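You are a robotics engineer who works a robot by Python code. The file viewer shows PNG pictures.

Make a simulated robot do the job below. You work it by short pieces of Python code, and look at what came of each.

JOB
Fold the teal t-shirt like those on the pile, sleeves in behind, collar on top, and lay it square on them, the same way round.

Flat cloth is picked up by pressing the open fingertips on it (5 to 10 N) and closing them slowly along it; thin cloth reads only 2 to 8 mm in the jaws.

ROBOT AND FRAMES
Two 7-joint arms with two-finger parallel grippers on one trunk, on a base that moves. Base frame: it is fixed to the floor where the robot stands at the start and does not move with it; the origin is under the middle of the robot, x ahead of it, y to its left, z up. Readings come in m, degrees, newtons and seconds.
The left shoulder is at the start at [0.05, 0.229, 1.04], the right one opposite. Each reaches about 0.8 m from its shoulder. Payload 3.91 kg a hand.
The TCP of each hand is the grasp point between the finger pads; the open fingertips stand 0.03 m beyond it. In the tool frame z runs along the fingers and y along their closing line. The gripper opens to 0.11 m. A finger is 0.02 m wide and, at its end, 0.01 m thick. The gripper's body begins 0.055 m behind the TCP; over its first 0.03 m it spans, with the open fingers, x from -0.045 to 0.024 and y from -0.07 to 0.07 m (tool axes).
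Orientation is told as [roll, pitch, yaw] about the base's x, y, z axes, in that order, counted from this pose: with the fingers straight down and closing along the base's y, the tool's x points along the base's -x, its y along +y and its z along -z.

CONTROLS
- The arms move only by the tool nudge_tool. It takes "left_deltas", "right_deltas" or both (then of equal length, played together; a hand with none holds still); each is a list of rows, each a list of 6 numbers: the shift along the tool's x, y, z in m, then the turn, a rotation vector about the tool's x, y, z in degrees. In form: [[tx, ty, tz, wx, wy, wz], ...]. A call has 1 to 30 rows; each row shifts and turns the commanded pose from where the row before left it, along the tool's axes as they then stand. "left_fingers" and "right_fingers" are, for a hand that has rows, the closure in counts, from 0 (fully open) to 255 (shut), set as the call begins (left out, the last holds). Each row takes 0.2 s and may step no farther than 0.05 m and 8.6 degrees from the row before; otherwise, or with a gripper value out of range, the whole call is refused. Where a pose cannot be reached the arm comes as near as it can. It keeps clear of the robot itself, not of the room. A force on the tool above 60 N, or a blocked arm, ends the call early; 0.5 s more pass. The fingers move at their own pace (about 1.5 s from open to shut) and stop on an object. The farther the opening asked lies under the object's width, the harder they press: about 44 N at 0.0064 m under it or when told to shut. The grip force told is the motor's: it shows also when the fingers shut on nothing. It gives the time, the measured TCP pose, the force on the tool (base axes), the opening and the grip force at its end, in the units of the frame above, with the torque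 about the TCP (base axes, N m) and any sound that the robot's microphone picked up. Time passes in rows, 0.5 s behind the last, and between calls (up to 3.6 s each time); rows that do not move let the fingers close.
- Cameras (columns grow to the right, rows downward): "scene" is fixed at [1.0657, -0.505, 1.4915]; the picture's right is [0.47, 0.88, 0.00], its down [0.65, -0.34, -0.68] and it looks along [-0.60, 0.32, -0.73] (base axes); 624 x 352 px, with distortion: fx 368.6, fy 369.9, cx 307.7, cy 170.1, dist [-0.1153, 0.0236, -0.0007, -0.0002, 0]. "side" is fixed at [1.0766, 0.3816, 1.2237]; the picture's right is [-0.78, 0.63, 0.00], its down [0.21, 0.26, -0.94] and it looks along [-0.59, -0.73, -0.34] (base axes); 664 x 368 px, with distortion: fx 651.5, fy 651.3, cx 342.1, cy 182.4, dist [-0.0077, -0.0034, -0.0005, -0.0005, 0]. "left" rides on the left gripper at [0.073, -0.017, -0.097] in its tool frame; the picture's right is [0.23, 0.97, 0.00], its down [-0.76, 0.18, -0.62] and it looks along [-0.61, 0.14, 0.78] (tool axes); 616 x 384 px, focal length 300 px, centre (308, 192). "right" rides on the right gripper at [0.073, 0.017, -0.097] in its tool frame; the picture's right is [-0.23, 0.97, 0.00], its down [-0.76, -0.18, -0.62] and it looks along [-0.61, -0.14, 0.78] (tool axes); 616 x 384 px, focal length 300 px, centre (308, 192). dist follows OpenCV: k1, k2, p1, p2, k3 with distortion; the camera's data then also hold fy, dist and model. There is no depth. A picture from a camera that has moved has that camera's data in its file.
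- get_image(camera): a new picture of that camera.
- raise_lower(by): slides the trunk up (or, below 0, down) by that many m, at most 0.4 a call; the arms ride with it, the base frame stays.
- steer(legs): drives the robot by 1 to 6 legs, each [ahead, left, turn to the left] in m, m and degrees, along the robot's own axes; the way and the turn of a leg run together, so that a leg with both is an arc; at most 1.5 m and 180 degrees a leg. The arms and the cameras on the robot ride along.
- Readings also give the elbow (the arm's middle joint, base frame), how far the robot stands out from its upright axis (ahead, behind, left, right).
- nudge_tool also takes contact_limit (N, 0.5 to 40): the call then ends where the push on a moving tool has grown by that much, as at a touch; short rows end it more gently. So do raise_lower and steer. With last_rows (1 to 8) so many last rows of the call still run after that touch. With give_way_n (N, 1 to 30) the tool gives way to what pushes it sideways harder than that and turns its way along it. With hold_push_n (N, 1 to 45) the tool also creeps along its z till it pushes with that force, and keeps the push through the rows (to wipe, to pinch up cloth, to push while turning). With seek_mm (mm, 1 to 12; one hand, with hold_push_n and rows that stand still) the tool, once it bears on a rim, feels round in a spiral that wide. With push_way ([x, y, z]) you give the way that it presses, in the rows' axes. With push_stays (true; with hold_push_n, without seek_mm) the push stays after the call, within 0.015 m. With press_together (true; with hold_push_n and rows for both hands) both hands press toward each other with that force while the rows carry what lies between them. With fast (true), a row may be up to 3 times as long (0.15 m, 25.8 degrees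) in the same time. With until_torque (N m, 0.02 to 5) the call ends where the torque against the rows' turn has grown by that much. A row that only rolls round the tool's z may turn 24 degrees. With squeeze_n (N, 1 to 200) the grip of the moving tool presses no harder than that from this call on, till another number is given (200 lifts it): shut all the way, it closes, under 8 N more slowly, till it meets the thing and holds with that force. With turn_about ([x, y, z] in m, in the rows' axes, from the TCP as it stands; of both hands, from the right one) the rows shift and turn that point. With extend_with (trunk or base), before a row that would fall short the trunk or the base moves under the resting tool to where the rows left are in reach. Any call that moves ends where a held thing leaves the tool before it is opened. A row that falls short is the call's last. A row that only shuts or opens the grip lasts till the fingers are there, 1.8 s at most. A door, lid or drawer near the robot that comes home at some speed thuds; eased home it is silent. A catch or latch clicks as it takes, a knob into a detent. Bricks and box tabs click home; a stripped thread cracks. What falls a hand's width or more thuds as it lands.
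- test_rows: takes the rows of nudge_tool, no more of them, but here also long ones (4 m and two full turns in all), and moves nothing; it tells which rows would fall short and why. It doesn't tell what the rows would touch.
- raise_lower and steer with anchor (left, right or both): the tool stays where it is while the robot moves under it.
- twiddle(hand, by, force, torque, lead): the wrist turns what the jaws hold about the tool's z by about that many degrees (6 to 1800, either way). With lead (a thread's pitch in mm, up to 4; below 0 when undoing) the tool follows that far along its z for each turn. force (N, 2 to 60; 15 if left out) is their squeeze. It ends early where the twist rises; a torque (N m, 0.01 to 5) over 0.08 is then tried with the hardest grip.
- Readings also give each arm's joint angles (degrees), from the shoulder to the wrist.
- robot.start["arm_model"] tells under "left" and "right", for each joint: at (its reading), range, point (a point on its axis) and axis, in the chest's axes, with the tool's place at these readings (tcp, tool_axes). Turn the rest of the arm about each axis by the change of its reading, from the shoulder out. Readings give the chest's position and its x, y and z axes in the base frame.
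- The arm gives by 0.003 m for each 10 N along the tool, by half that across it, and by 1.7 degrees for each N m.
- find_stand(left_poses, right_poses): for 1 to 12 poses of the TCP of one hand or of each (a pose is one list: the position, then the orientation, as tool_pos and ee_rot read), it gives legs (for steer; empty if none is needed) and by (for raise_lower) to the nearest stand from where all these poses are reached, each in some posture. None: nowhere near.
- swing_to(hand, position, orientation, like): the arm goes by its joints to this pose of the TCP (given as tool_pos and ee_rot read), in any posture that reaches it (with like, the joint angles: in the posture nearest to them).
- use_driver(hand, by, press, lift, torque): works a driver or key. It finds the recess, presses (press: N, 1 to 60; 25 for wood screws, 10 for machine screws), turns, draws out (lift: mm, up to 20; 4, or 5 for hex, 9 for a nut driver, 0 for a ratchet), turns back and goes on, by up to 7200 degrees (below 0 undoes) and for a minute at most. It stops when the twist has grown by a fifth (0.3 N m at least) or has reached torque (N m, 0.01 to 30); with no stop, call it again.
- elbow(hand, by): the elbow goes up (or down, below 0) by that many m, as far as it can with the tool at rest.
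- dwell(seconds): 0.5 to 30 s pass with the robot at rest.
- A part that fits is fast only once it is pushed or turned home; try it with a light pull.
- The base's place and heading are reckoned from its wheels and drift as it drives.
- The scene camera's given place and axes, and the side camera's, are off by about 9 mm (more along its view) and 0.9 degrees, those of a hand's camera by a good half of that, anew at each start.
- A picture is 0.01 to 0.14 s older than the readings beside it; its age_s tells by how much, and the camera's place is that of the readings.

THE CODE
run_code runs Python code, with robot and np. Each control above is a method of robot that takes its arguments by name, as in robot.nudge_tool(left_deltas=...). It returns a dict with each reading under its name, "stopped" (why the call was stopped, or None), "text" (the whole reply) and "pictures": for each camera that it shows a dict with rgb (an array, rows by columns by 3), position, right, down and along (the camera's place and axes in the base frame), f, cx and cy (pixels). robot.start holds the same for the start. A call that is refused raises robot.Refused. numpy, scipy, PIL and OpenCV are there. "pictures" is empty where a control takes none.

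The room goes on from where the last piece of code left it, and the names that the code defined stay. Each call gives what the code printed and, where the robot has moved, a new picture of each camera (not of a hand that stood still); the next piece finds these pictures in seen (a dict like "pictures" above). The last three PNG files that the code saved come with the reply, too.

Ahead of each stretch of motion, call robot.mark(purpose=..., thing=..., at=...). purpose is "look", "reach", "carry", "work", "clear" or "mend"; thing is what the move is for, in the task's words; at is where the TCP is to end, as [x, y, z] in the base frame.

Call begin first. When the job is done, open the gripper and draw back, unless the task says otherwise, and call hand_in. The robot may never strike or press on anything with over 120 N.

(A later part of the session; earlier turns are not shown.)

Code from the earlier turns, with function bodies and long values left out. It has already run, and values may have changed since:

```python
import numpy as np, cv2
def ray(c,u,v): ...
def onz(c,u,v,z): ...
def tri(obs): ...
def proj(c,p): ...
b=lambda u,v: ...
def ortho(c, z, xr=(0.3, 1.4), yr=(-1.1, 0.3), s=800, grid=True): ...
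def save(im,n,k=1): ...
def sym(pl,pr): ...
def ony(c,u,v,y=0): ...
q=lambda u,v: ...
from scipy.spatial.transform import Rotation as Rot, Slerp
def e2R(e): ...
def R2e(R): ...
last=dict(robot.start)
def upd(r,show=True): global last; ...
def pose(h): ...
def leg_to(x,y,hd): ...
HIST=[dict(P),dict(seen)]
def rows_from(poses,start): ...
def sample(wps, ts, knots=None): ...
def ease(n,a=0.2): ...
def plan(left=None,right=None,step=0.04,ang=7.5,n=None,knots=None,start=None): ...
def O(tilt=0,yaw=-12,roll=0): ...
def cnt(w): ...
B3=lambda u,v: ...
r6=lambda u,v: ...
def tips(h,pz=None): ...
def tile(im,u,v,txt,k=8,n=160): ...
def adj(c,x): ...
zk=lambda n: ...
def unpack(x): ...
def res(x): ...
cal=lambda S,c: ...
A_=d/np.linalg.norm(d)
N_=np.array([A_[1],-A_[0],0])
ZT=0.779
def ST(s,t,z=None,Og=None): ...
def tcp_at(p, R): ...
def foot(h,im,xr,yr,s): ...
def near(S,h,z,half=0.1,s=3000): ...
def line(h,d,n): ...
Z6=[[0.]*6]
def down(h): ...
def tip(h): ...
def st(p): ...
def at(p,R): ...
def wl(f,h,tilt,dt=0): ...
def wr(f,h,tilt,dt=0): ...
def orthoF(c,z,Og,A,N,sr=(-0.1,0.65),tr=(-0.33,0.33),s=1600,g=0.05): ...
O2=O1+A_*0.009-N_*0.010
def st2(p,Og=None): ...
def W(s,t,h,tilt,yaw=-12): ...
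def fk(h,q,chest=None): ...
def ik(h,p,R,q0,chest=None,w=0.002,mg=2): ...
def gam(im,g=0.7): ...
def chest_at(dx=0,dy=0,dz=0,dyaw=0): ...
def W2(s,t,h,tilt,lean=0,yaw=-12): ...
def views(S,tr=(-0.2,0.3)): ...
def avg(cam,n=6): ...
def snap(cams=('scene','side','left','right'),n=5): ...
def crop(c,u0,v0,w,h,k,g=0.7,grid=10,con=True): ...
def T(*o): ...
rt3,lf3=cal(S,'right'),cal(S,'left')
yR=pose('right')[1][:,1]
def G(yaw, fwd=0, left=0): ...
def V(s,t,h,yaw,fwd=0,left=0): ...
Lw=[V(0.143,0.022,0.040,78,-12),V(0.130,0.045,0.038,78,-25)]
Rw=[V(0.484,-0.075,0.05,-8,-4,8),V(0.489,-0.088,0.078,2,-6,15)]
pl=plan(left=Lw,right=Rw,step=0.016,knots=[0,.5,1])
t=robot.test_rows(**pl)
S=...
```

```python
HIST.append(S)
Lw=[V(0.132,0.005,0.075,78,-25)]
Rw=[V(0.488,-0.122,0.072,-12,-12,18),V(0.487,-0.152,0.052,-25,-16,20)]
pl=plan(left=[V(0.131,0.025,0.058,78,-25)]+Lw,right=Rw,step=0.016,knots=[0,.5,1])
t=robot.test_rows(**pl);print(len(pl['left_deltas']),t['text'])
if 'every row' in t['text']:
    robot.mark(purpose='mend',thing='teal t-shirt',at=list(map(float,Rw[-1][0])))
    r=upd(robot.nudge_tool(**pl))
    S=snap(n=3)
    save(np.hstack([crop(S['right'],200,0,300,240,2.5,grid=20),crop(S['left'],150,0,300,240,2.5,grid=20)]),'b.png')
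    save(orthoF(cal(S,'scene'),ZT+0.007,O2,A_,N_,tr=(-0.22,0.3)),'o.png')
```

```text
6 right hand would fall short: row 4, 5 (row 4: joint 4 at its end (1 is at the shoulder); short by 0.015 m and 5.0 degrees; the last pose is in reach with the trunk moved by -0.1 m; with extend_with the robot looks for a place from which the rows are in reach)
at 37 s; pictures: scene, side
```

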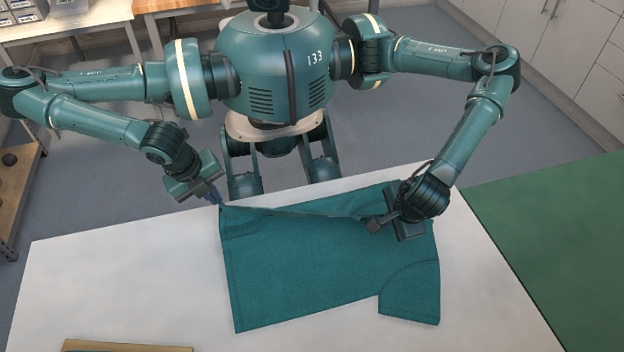

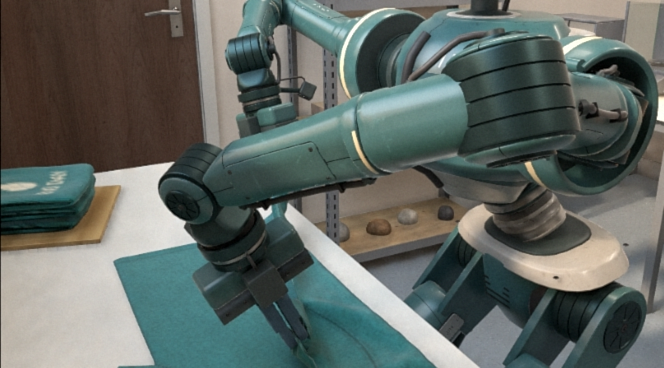

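```python
Rw=[V(0.488,-0.122,0.072,-8,-16,22),V(0.487,-0.152,0.052,-16,-26,26)]
pl=plan(left=[V(0.131,0.025,0.058,78,-25)]+Lw,right=Rw,step=0.016,knots=[0,.5,1])
print(ik('right',*Rw[-1],last['right_joint angles']))
t=robot.test_rows(**pl);print(len(pl['left_deltas']),t['text'])
if 'every row' in t['text']:
    robot.mark(purpose='mend',thing='teal t-shirt',at=list(map(float,Rw[-1][0])))
    r=upd(robot.nudge_tool(**pl))
    S=snap(n=3)
    save(np.hstack([crop(S['right'],200,0,300,240,2.5,grid=20),crop(S['left'],150,0,300,240,2.5,grid=20)]),'b.png')
    save(orthoF(cal(S,'scene'),ZT+0.007,O2,A_,N_,tr=(-0.22,0.3)),'o.png')
```

```text
(array([ -41.0109,  105.2461,   29.0983,  139.0991,  -54.1024,   70.1996, -136.1952]), np.float64(6.726838276257472e-07), np.float64(0.0005096935727066271))
5 every row is in reach
t 38.7 stopped None
left [ 0.6995 -0.126   0.8811] [25.2, -0.1, 77.9] F [-0.8, -0.8, -0.7] w 0.0027 43.9 q [114.5, 35.1, -119.0, 104.5, -51.5, 85.0, -32.9]
right [ 0.4677 -0.4526  0.8555] [26.7, 25.1, -3.7] F [1.0, 0.8, 0.2] w 0.0015 44.4 q [-40.2, 105.5, 28.3, 139.2, -54.1, 70.2, -136.3]
at 39 s; pictures: scene, right, left, side, b.png, o.png
```

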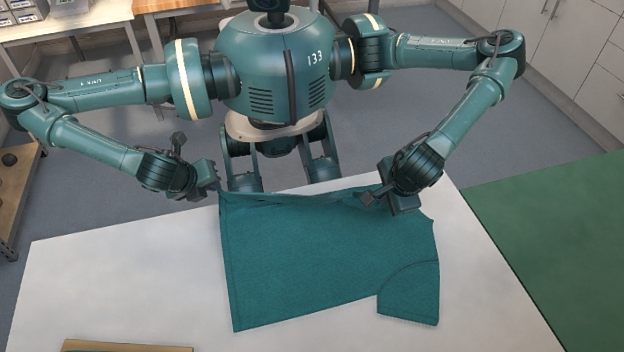

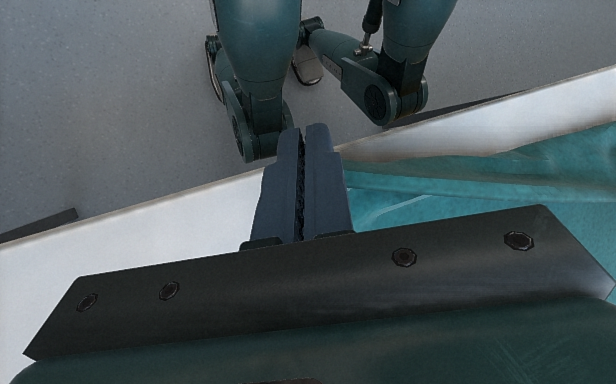

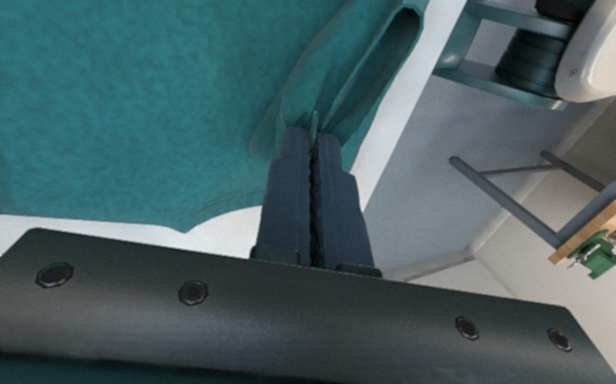

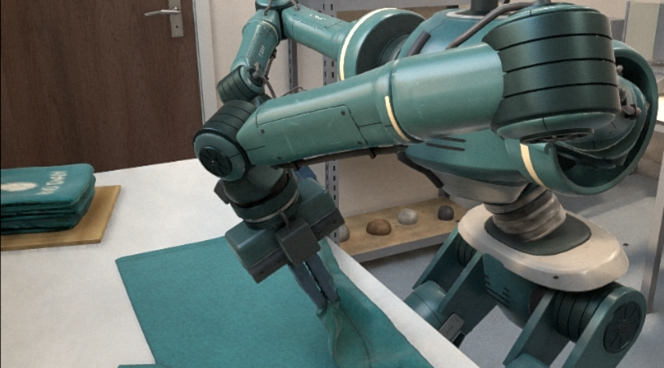

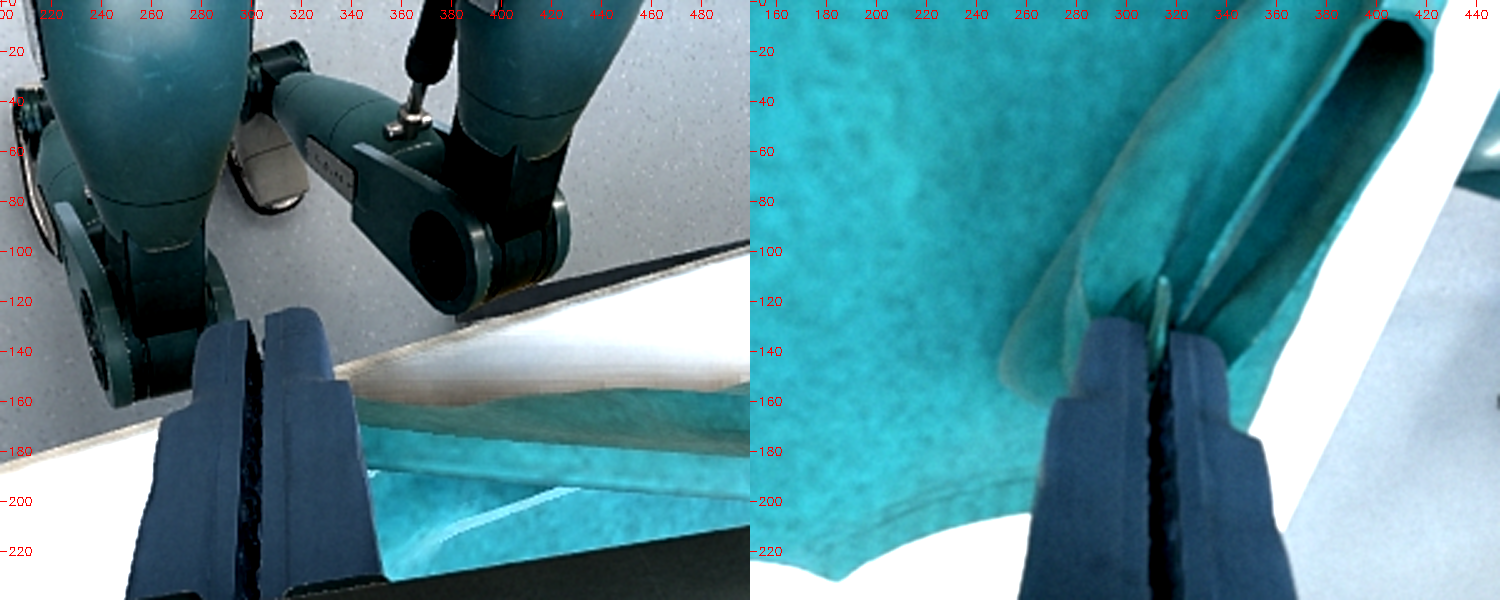

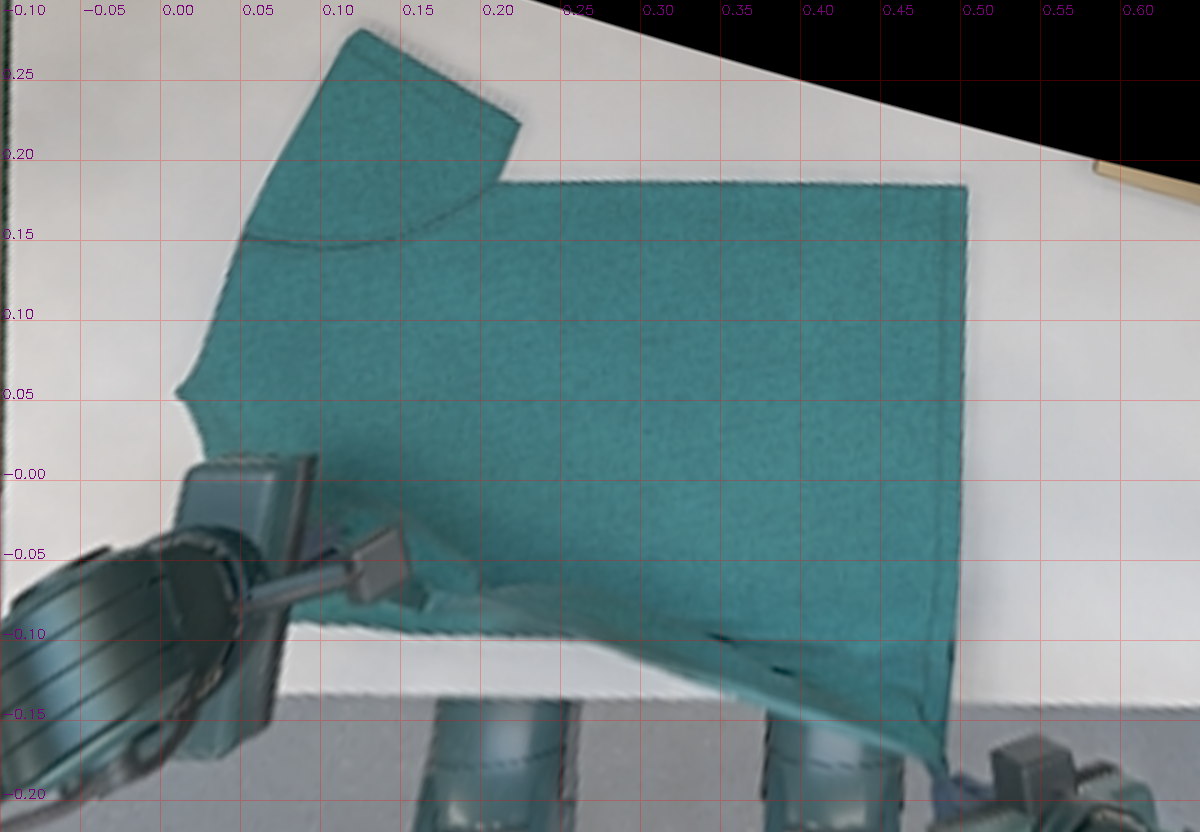

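```python
HIST.append(S)
Lw=[V(0.130,0.012,0.066,78,-28),V(0.126,0.034,0.042,78,-32),V(0.123,0.056,0.018,78,-36)]
Rw=[V(0.489,-0.102,0.073,-4,-24,25),V(0.493,-0.056,0.046,8,-24,25),V(0.496,-0.026,0.018,16,-26,26)]
pl=plan(left=Lw,right=Rw,step=0.02,knots=[0,.36,.72,1])
print(ik('right',*Rw[-1],last['right_joint angles']))
t=robot.test_rows(**pl);print(len(pl['left_deltas']),t['text'])
if 'every row' in t['text']:
    robot.mark(purpose='work',thing='teal t-shirt',at=list(map(float,Rw[-1][0])))
    r=upd(robot.nudge_tool(**pl))
    S=snap(n=3)
    save(np.hstack([crop(S['right'],200,0,300,240,2.5,grid=20),crop(S['left'],150,0,300,240,2.5,grid=20)]),'b.png')
    save(orthoF(cal(S,'scene'),ZT+0.007,O2,A_,N_,tr=(-0.22,0.3)),'o.png')
```

```text
(array([ -64.    ,  119.8484,   48.6868,  116.5705,  -53.3736,   69.4952, -170.    ]), np.float64(0.01268487075603913), np.float64(7.36308781094513))
10 right hand would fall short: row 9, 10 (row 9: joint 1, 7 at its end (1 is at the shoulder); short by 0.015 m and 3.0 degrees; another posture of the arm reaches the last pose; with extend_with the robot looks for a place from which the rows are in reach)
at 39 s; pictures: scene, side
```

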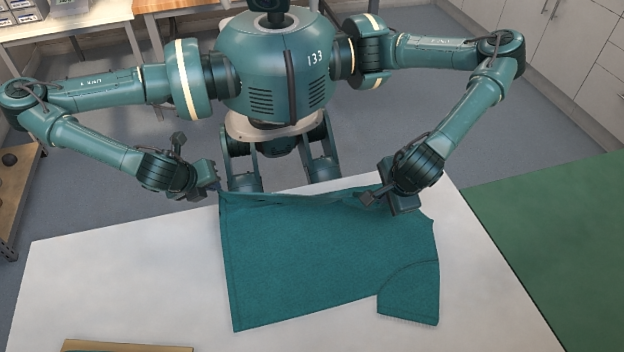

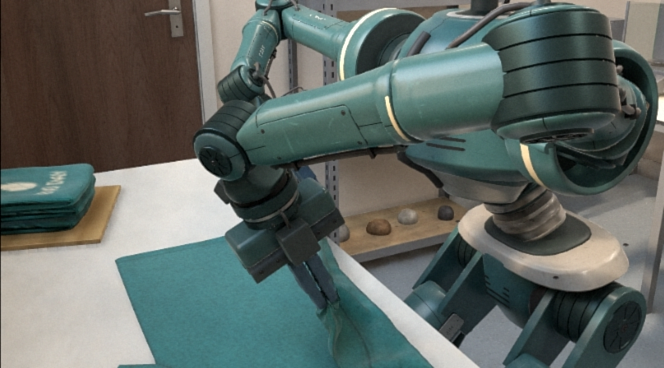

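```python
Rw=[V(0.489,-0.102,0.073,-8,-24,25),V(0.493,-0.056,0.046,-2,-22,24),V(0.496,-0.026,0.018,2,-22,24)]
pl=plan(left=Lw,right=Rw,step=0.02,knots=[0,.36,.72,1])
print(ik('right',*Rw[-1],last['right_joint angles']))
t=robot.test_rows(**pl);print(len(pl['left_deltas']),t['text'])
if 'every row' in t['text']:
    robot.mark(purpose='work',thing='teal t-shirt',at=list(map(float,Rw[-1][0])))
    r=upd(robot.nudge_tool(**pl))
    S=snap(n=3)
    save(np.hstack([crop(S['right'],200,0,300,240,2.5,grid=20),crop(S['left'],150,0,300,240,2.5,grid=20)]),'b.png')
    save(orthoF(cal(S,'scene'),ZT+0.007,O2,A_,N_,tr=(-0.22,0.3)),'o.png')
```

```text
(array([ -59.2313,  122.0686,   40.4131,  114.491 ,  -48.4227,   65.6494, -166.2999]), np.float64(6.135831421469985e-06), np.float64(0.0022432254335782104))
10 every row is in reach
t 41.2 stopped None
left [ 0.7547 -0.1281  0.8217] [35.7, -0.1, 78.4] F [-0.7, -1.0, -0.4] w 0.0027 44.3 q [101.9, 26.6, -121.3, 80.6, -48.4, 92.3, -46.7]
right [ 0.5887 -0.4859  0.8227] [29.2, 13.4, 10.2] F [0.6, 0.8, 0.2] w 0.0015 44.0 q [-57.7, 123.2, 38.4, 114.6, -47.4, 64.6, -166.9]
at 41 s; pictures: scene, right, left, side, b.png, o.png
```

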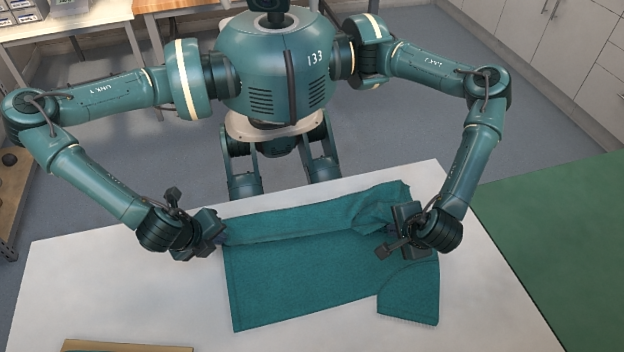

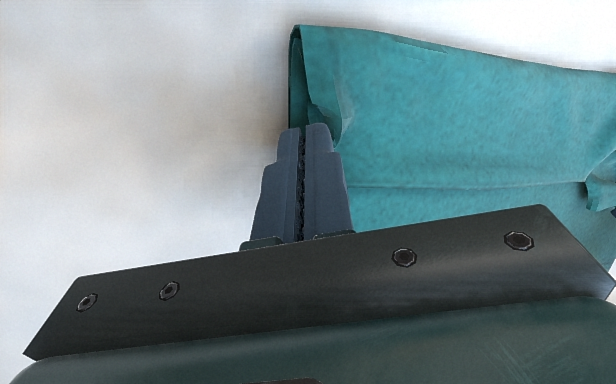

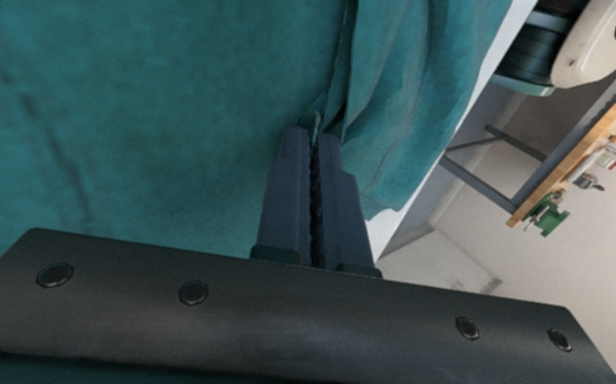

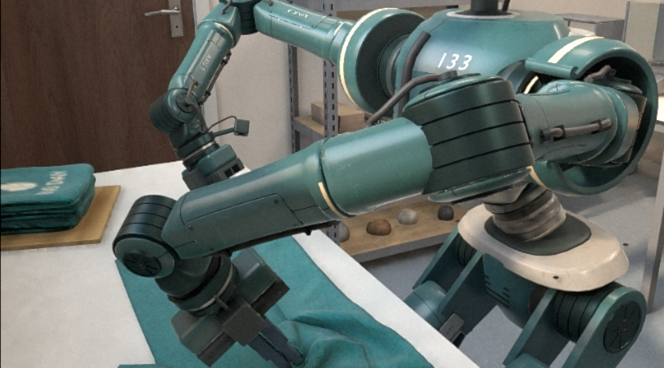

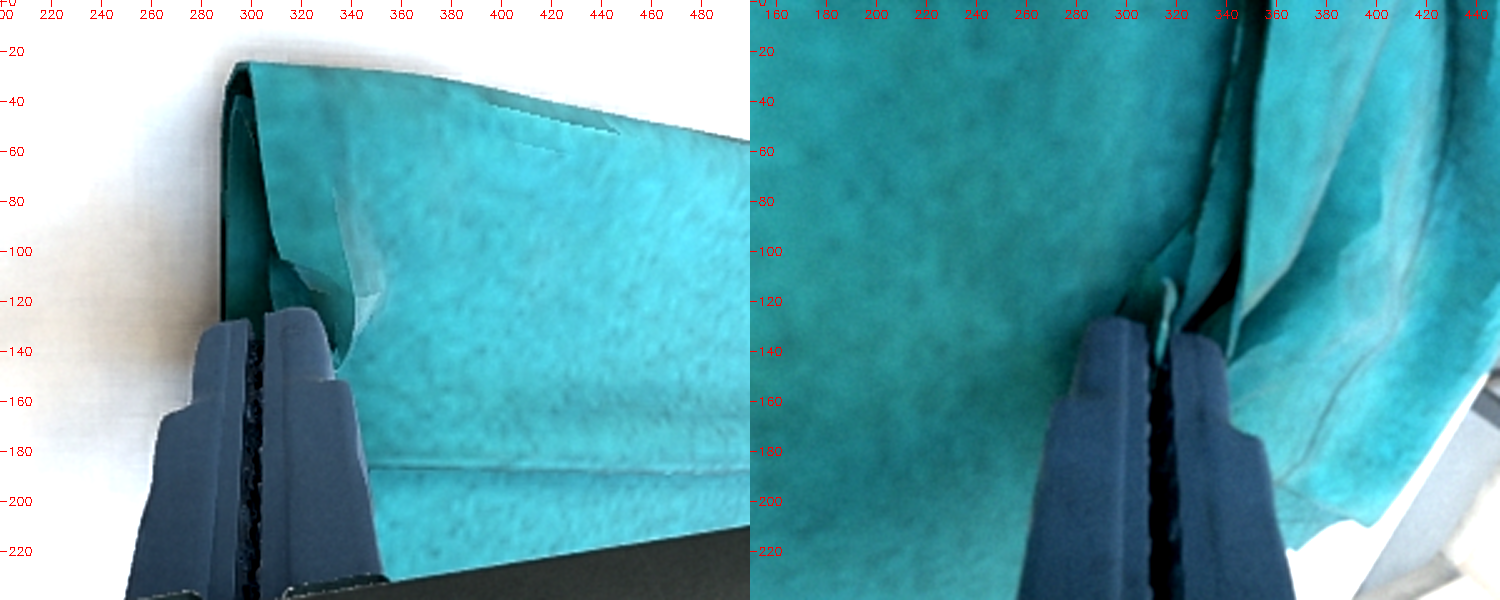

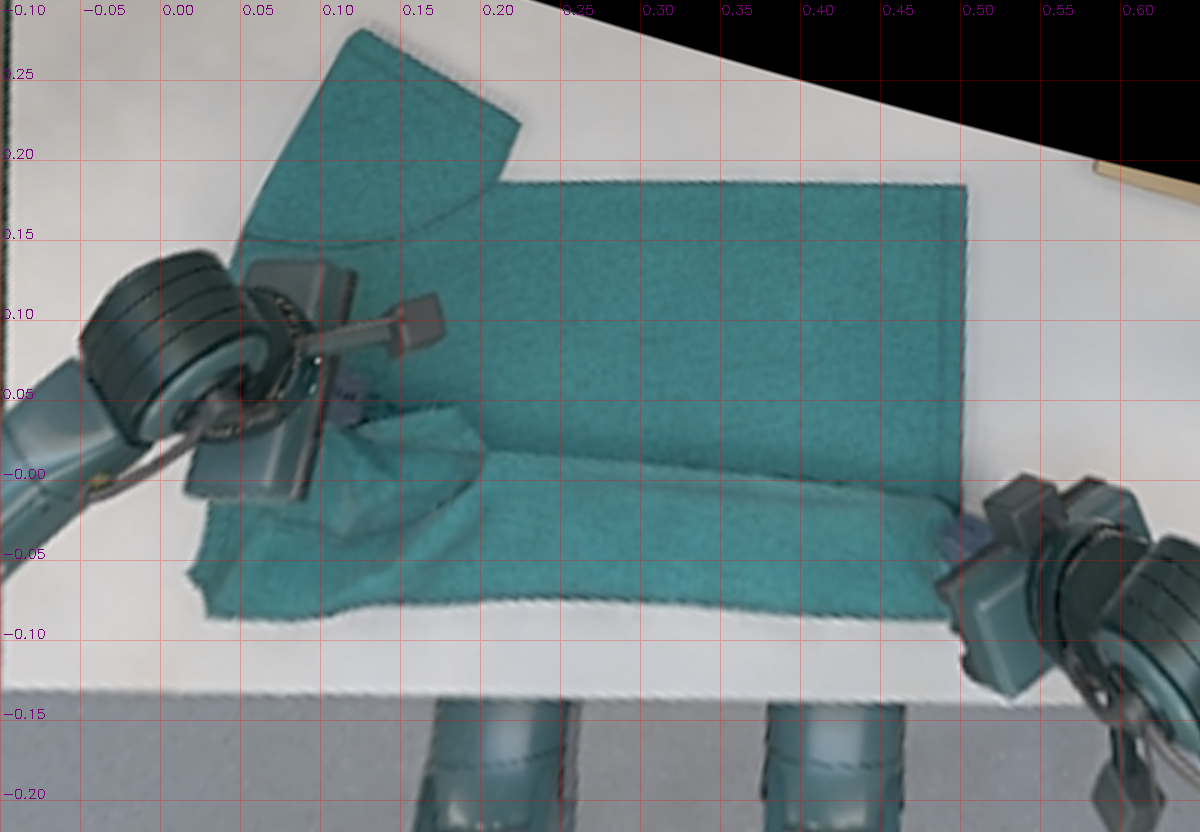

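```python
HIST.append(S)
Lw=[V(0.135,0.005,0.080,78,-30,-10),V(0.140,-0.06,0.128,78,-26,-18),V(0.140,-0.132,0.136,78,-24,-22)]
Rw=[V(0.494,-0.052,0.044,0,-22,24),V(0.491,-0.088,0.066,-4,-22,24),V(0.490,-0.125,0.060,-8,-22,24)]
pl=plan(left=Lw,right=Rw,step=0.03,knots=[0,.34,.68,1])
t=robot.test_rows(**pl);print(len(pl['left_deltas']),t['text'])
if 'every row' in t['text']:
    robot.mark(purpose='mend',thing='teal t-shirt',at=list(map(float,Lw[-1][0])))
    r=upd(robot.nudge_tool(**pl))
    S=snap(n=3)
    save(crop(S['side'],200,170,300,198,4,grid=20,con=False),'b.png')
    save(orthoF(cal(S,'scene'),ZT+0.007,O2,A_,N_,tr=(-0.25,0.3)),'o.png')
```

```text
11 every row is in reach
t 43.8 stopped None
left [ 0.5653 -0.0957  0.9409] [24.1, 21.9, 77.8] F [0.1, 0.0, -0.5] w 0.0027 43.9 q [122.7, 61.6, -110.9, 136.3, -42.6, 74.9, -29.3]
right [ 0.4923 -0.4602  0.8644] [27.2, 18.5, 1.4] F [0.6, 0.6, 0.3] w 0.0015 44.0 q [-39.0, 107.7, 30.5, 136.6, -53.5, 69.9, -143.4]
at 44 s; pictures: scene, right, left, side, b.png, o.png
```

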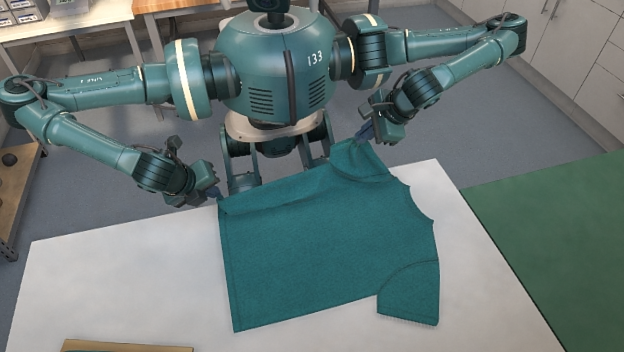

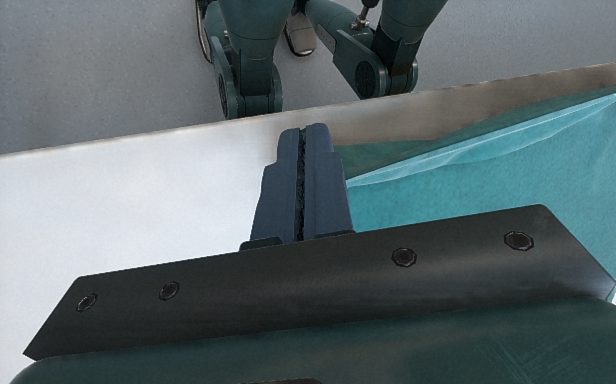

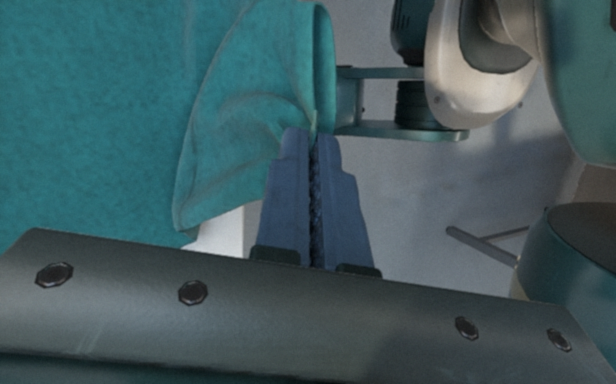

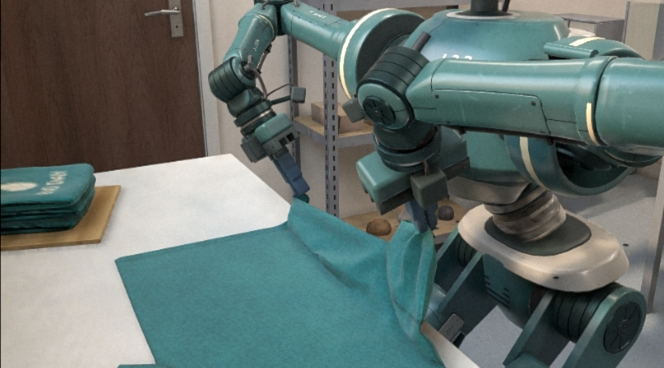

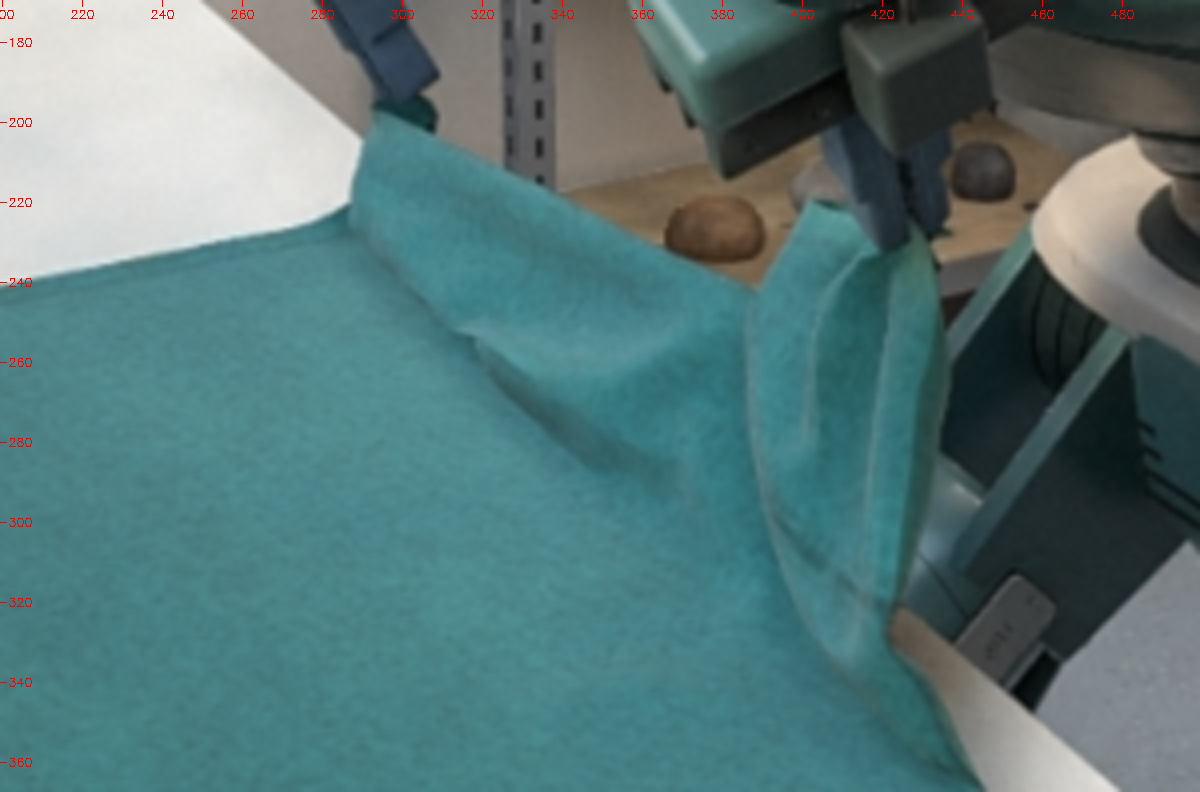

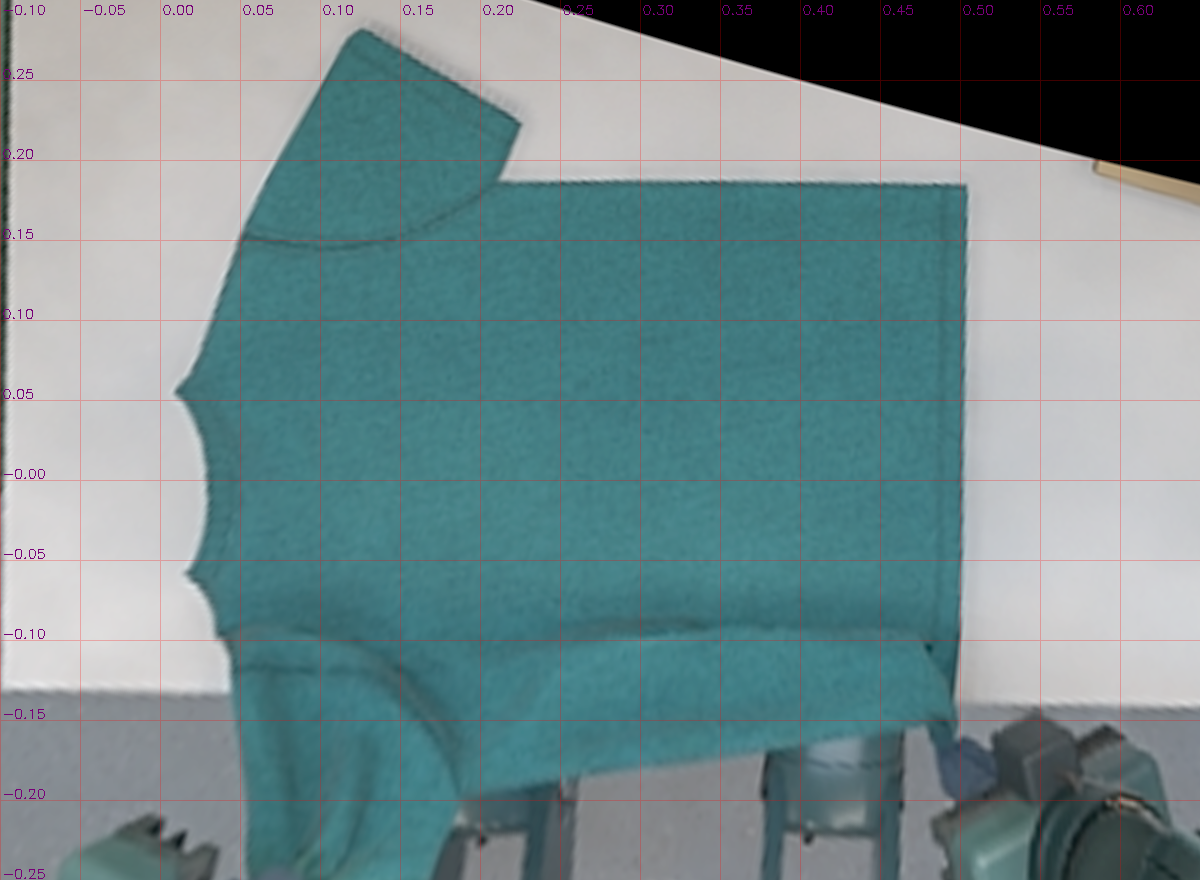

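```python
HIST.append(S)
Lw=[V(0.140,-0.088,0.136,78,-27,-22),V(0.140,-0.028,0.086,78,-32,-20),V(0.140,0.036,0.022,78,-36,-16)]
Rw=[V(0.491,-0.096,0.064,-4,-22,24),V(0.494,-0.068,0.044,-1,-22,24),V(0.496,-0.040,0.018,2,-22,24)]
pl=plan(left=Lw,right=Rw,step=0.026,knots=[0,.24,.6,1])
t=robot.test_rows(**pl);print(len(pl['left_deltas']),t['text'])
if 'every row' in t['text']:
    robot.mark(purpose='work',thing='teal t-shirt',at=list(map(float,Lw[-1][0])))
    r=upd(robot.nudge_tool(**pl))
    S=snap(n=3)
    save(np.hstack([crop(S['right'],200,0,300,240,2.5,grid=20),crop(S['left'],150,0,300,240,2.5,grid=20)]),'b.png')
    save(orthoF(cal(S,'scene'),ZT+0.007,O2,A_,N_,tr=(-0.2,0.3)),'o.png')
```

```text
12 every row is in reach
t 47.1 stopped None
left [ 0.7332 -0.1341  0.8241] [36.1, 16.0, 78.0] F [-0.4, -0.3, -0.4] w 0.0027 44.1 q [99.8, 34.4, -117.3, 87.2, -43.9, 85.8, -54.7]
right [ 0.5746 -0.4835  0.8225] [29.3, 13.1, 9.8] F [0.5, 0.7, 0.4] w 0.0015 44.4 q [-56.3, 120.6, 37.4, 118.0, -49.4, 63.9, -165.1]
at 47 s; pictures: scene, right, left, side, b.png, o.png
```

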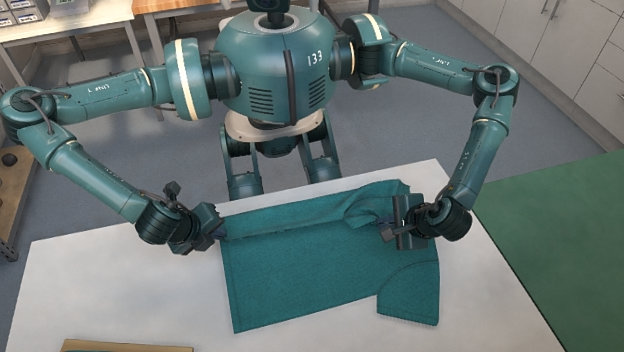

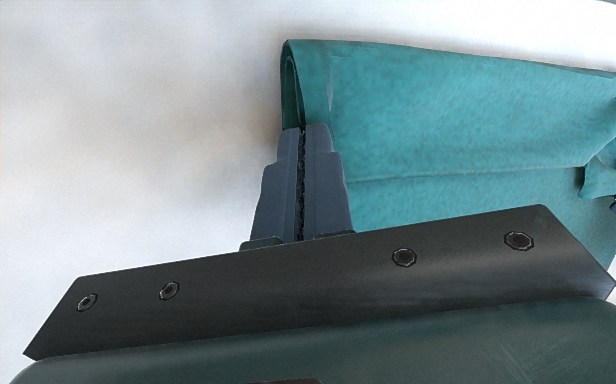

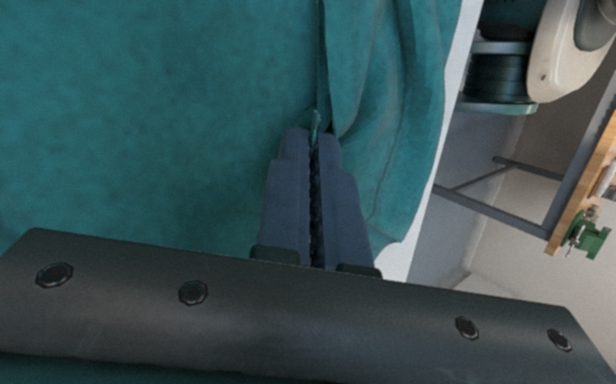

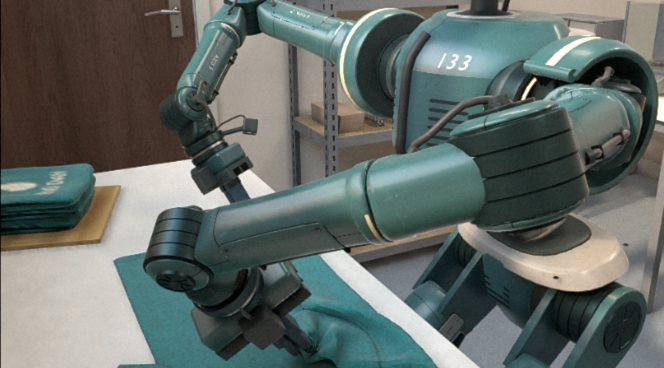

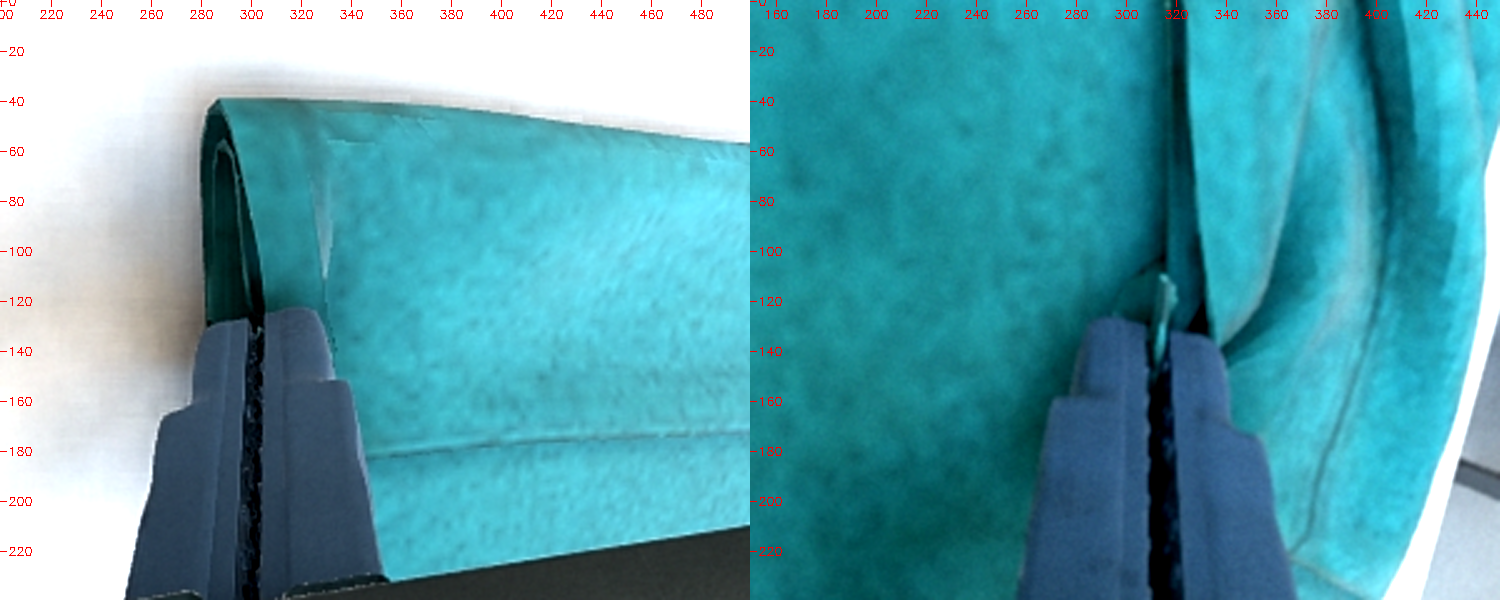

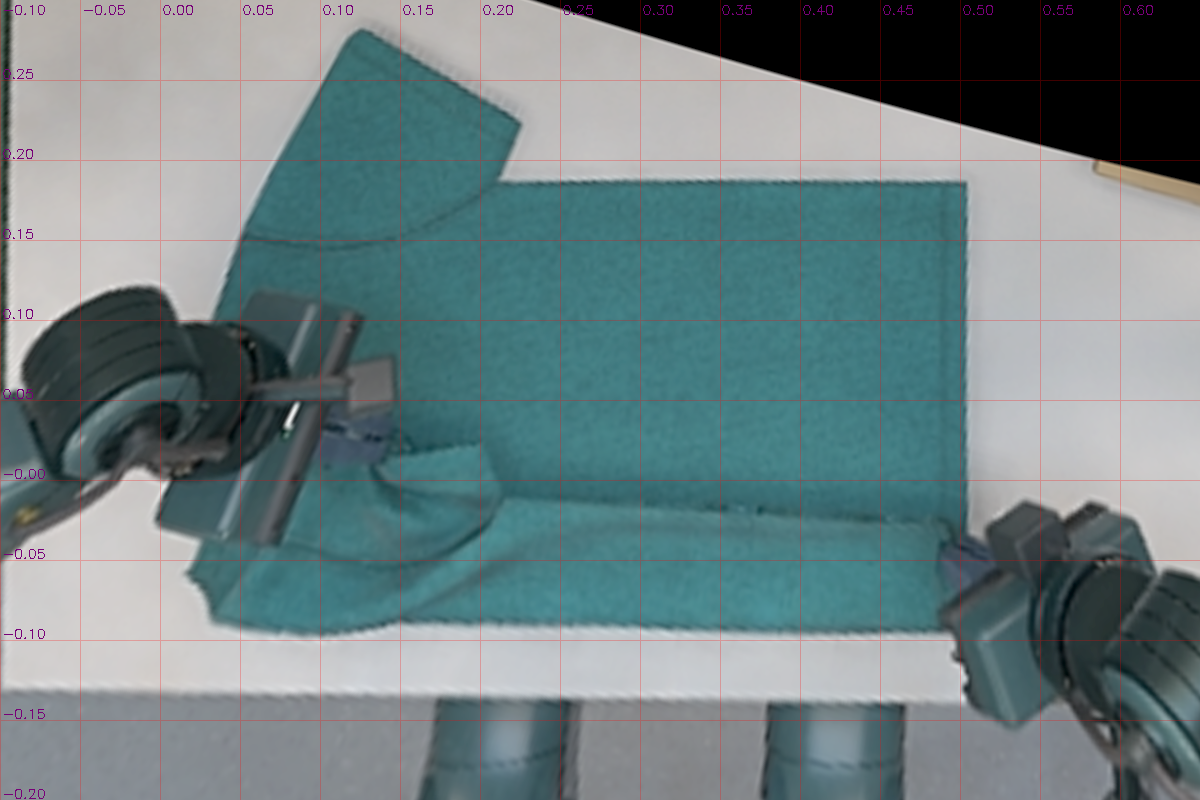

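```python
HIST.append(S)
def back(h,d):
    p,R=pose(h);return (p-R[:,2]*d,R)
Lw=[back('left',0.03),V(0.128,0.20,0.075,90,-4,0)]
Rw=[back('right',0.03),V(0.54,-0.06,0.15,-10,-10,18)]
pl=plan(left=Lw,right=Rw,step=0.035,knots=[0,0.2,1])
pl={k:Z6*1+v for k,v in pl.items()}
t=robot.test_rows(**pl);print(len(pl['left_deltas']),t['text'])
if 'every row' in t['text']:
    robot.mark(purpose='clear',thing='teal t-shirt',at=list(map(float,Lw[-1][0])))
    r=upd(robot.nudge_tool(**pl,left_fingers=cnt(0.027),right_fingers=cnt(0.027)))
    S=snap(n=3)
    save(crop(S['side'],200,200,300,168,4,grid=20,con=False),'b.png')
    save(orthoF(cal(S,'scene'),ZT+0.007,O2,A_,N_,tr=(-0.2,0.3)),'o.png')
tg=V(0.482,0.172,0.085,-122)
for q0 in ([120,30,-130,80,-70,80,-10],[120,30,-130,80,110,-80,160]):
    qn,e1,e2=ik('right',*tg,q0);print(qn,e1,e2)
qn=ik('right',*tg,[120,30,-130,80,-70,80,-10])[0]
q0=np.array(last['right_joint angles'])
for f in np.linspace(0,1,9):
    p,R,pts=fk('right',q0+(qn-q0)*f);print(round(f,2),st2(p+R@[0,0,.03]).round(3),R[:,2].round(2),st2(pts[3]).round(3))
```

```text
9 every row is in reach
t 49.8 stopped None
left [ 0.8805 -0.1606  0.8836] [4.1, -1.1, 90.4] F [-0.4, -0.4, 0.0] w 0.0267 0.1 q [111.7, 21.3, -122.6, 70.6, -59.5, 78.8, -38.5]
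right [ 0.54   -0.5196  0.9576] [18.7, 8.8, -6.6] F [0.7, 0.2, 0.4] w 0.0275 0.1 q [-23.1, 104.6, 37.3, 127.4, -51.4, 86.7, -138.8]
[ 117.071    33.8536 -123.1815   86.6166  -66.0006   75.3771  -26.8237] 7.877839885992759e-07 0.0007671889957265397
[ 117.7143   33.507  -124.2469   86.6276  114.7444  -74.7778  152.8906] 5.031373478395772e-07 0.00044445978825460256
0.0 [ 0.541 -0.06   0.15 ] [-0.11  0.33 -0.94] [ 0.808 -0.246  0.338]
0.12 [ 0.566 -0.036  0.141] [ 0.01  0.47 -0.88] [ 0.819 -0.273  0.296]
0.25 [ 0.568 -0.011  0.122] [ 0.08  0.59 -0.8 ] [ 0.82  -0.272  0.248]
0.38 [0.544 0.017 0.101] [ 0.09  0.69 -0.72] [ 0.812 -0.244  0.208]
0.5 [0.502 0.044 0.084] [ 0.04  0.73 -0.69] [ 0.796 -0.196  0.188]
0.62 [0.455 0.067 0.07 ] [-0.04  0.69 -0.72] [ 0.771 -0.139  0.197]
0.75 [0.426 0.089 0.059] [-0.1   0.56 -0.82] [ 0.741 -0.089  0.235]
0.88 [0.432 0.123 0.057] [-0.09  0.33 -0.94] [ 0.706 -0.057  0.297]
1.0 [0.482 0.172 0.085] [-0. -0. -1.] [ 0.669 -0.053  0.373]
at 50 s; pictures: scene, right, left, side, b.png, o.png
```

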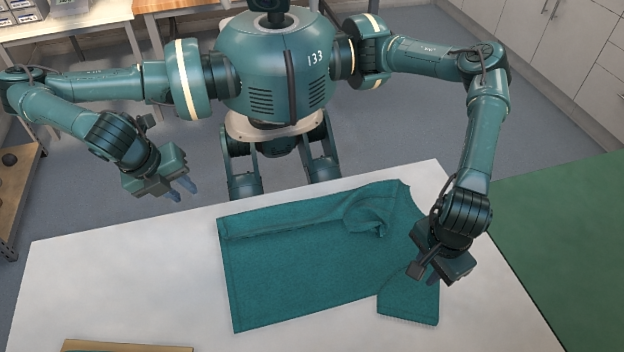

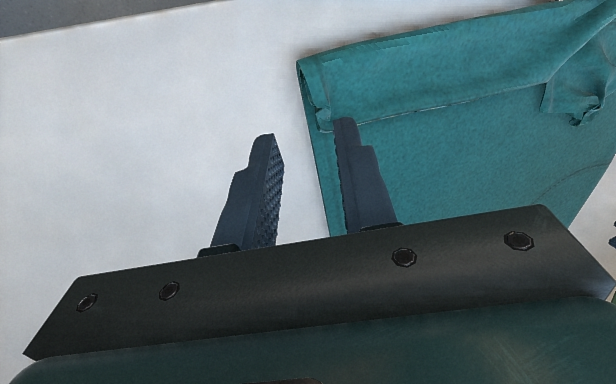

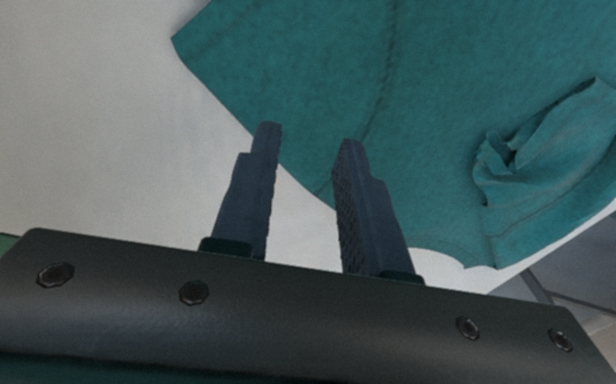

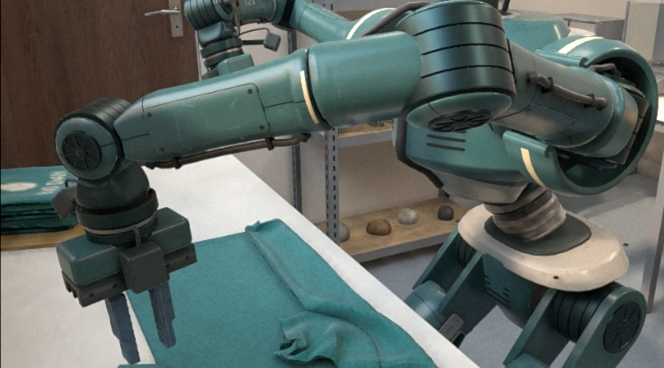

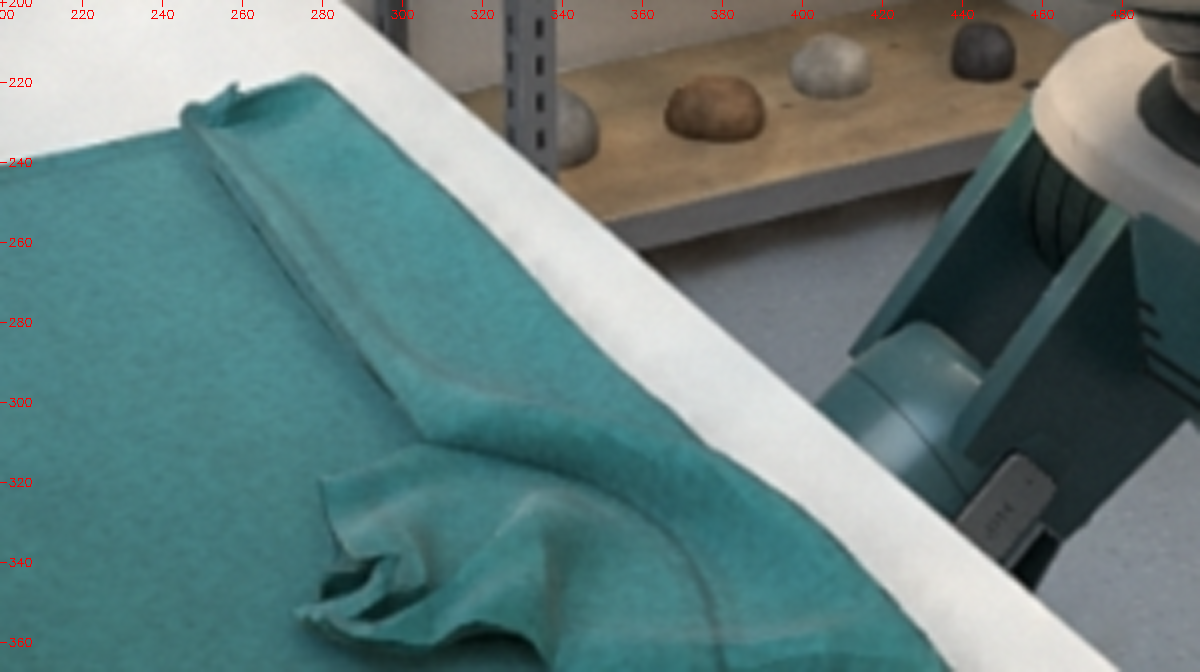

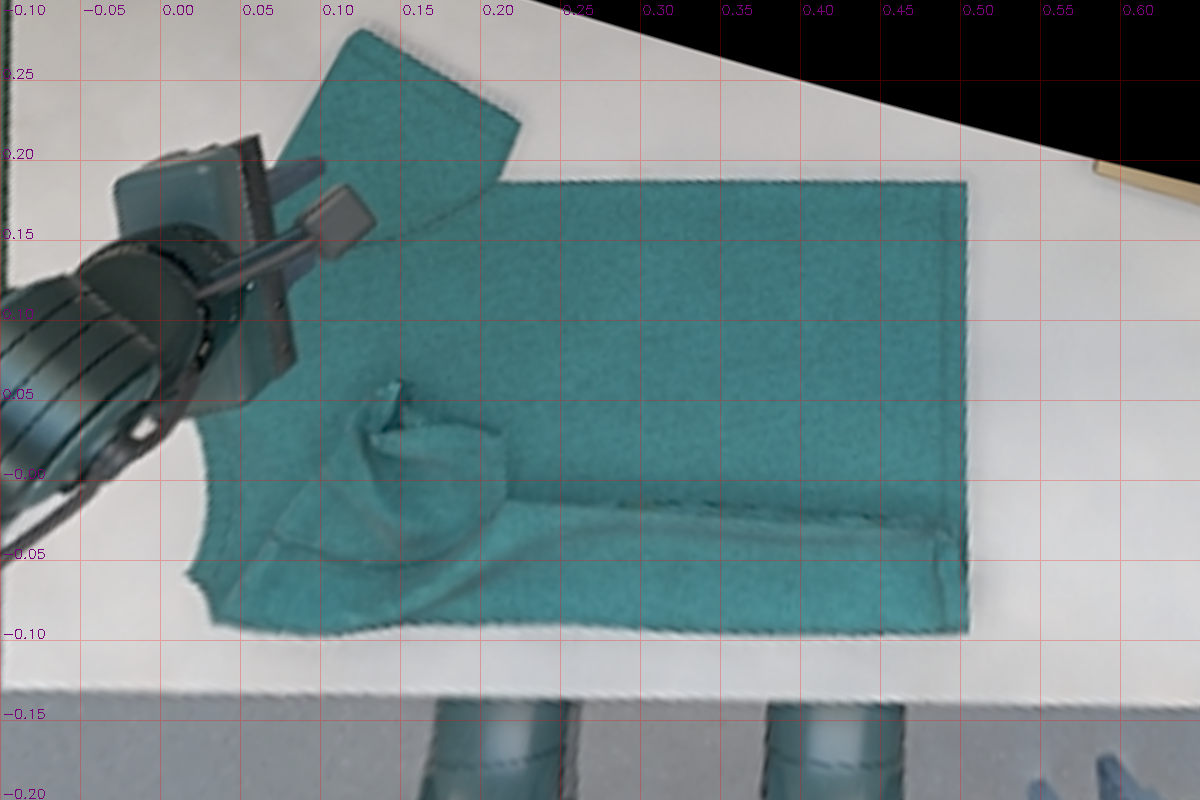

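```python
HIST.append(S)
robot.mark(purpose='reach',thing='teal t-shirt',at=list(map(float,tg[0])))
r=upd(robot.swing_to(hand='right',position=list(map(float,tg[0])),orientation=list(map(float,R2e(tg[1]))),like=list(map(float,qn))))
S=snap(n=3)
def foot2(h,im,sr,tr,s,pz=None):
    p,R=pz or pose(h);w=last[h+'_gripper_width']/2
    for sg in(-1,1):
        c=[st2(p+R@np.array([x,sg*y,0.03])) for x,y in((.01,w),(.01,w+.01),(-.01,w+.01),(-.01,w))]
        cv2.polylines(im,[np.int32([[(k[0]-sr[0])*s,(tr[1]-k[1])*s] for k in c])],True,(255,255,0),1)
    return im
def near2(S,h,c,hh=0.004,half=0.07,s=4500,pz=None,cam=None):
    sr=(c[0]-half,c[0]+half);tr=(c[1]-half,c[1]+half);n=int(2*half*s)-1
    return foot2(h,orthoF(cal(S,cam or h),ZT+hh,O2,A_,N_,sr,tr,s,g=0.02)[:n,:n].copy(),sr,tr,s,pz)
save(np.hstack([near2(S,'left',(0.125,0.26)),near2(S,'right',(0.485,0.17))]),'near.png')
```

```text
t 54.9 stopped None
left [ 0.8798 -0.1605  0.8837] [4.0, -1.2, 90.3] F [-0.1, -0.3, -0.4] w 0.0267 0.1 q [112.2, 21.1, -123.6, 70.8, -58.8, 78.4, -38.7]
right [ 0.7762 -0.5011  0.8942] [0.2, -0.1, -122.0] F [0.2, 0.0, 0.0] w 0.0275 0.0 q [115.3, 34.8, -120.3, 86.8, -68.3, 77.0, -25.9]
at 55 s; pictures: scene, right, side, near.png
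```

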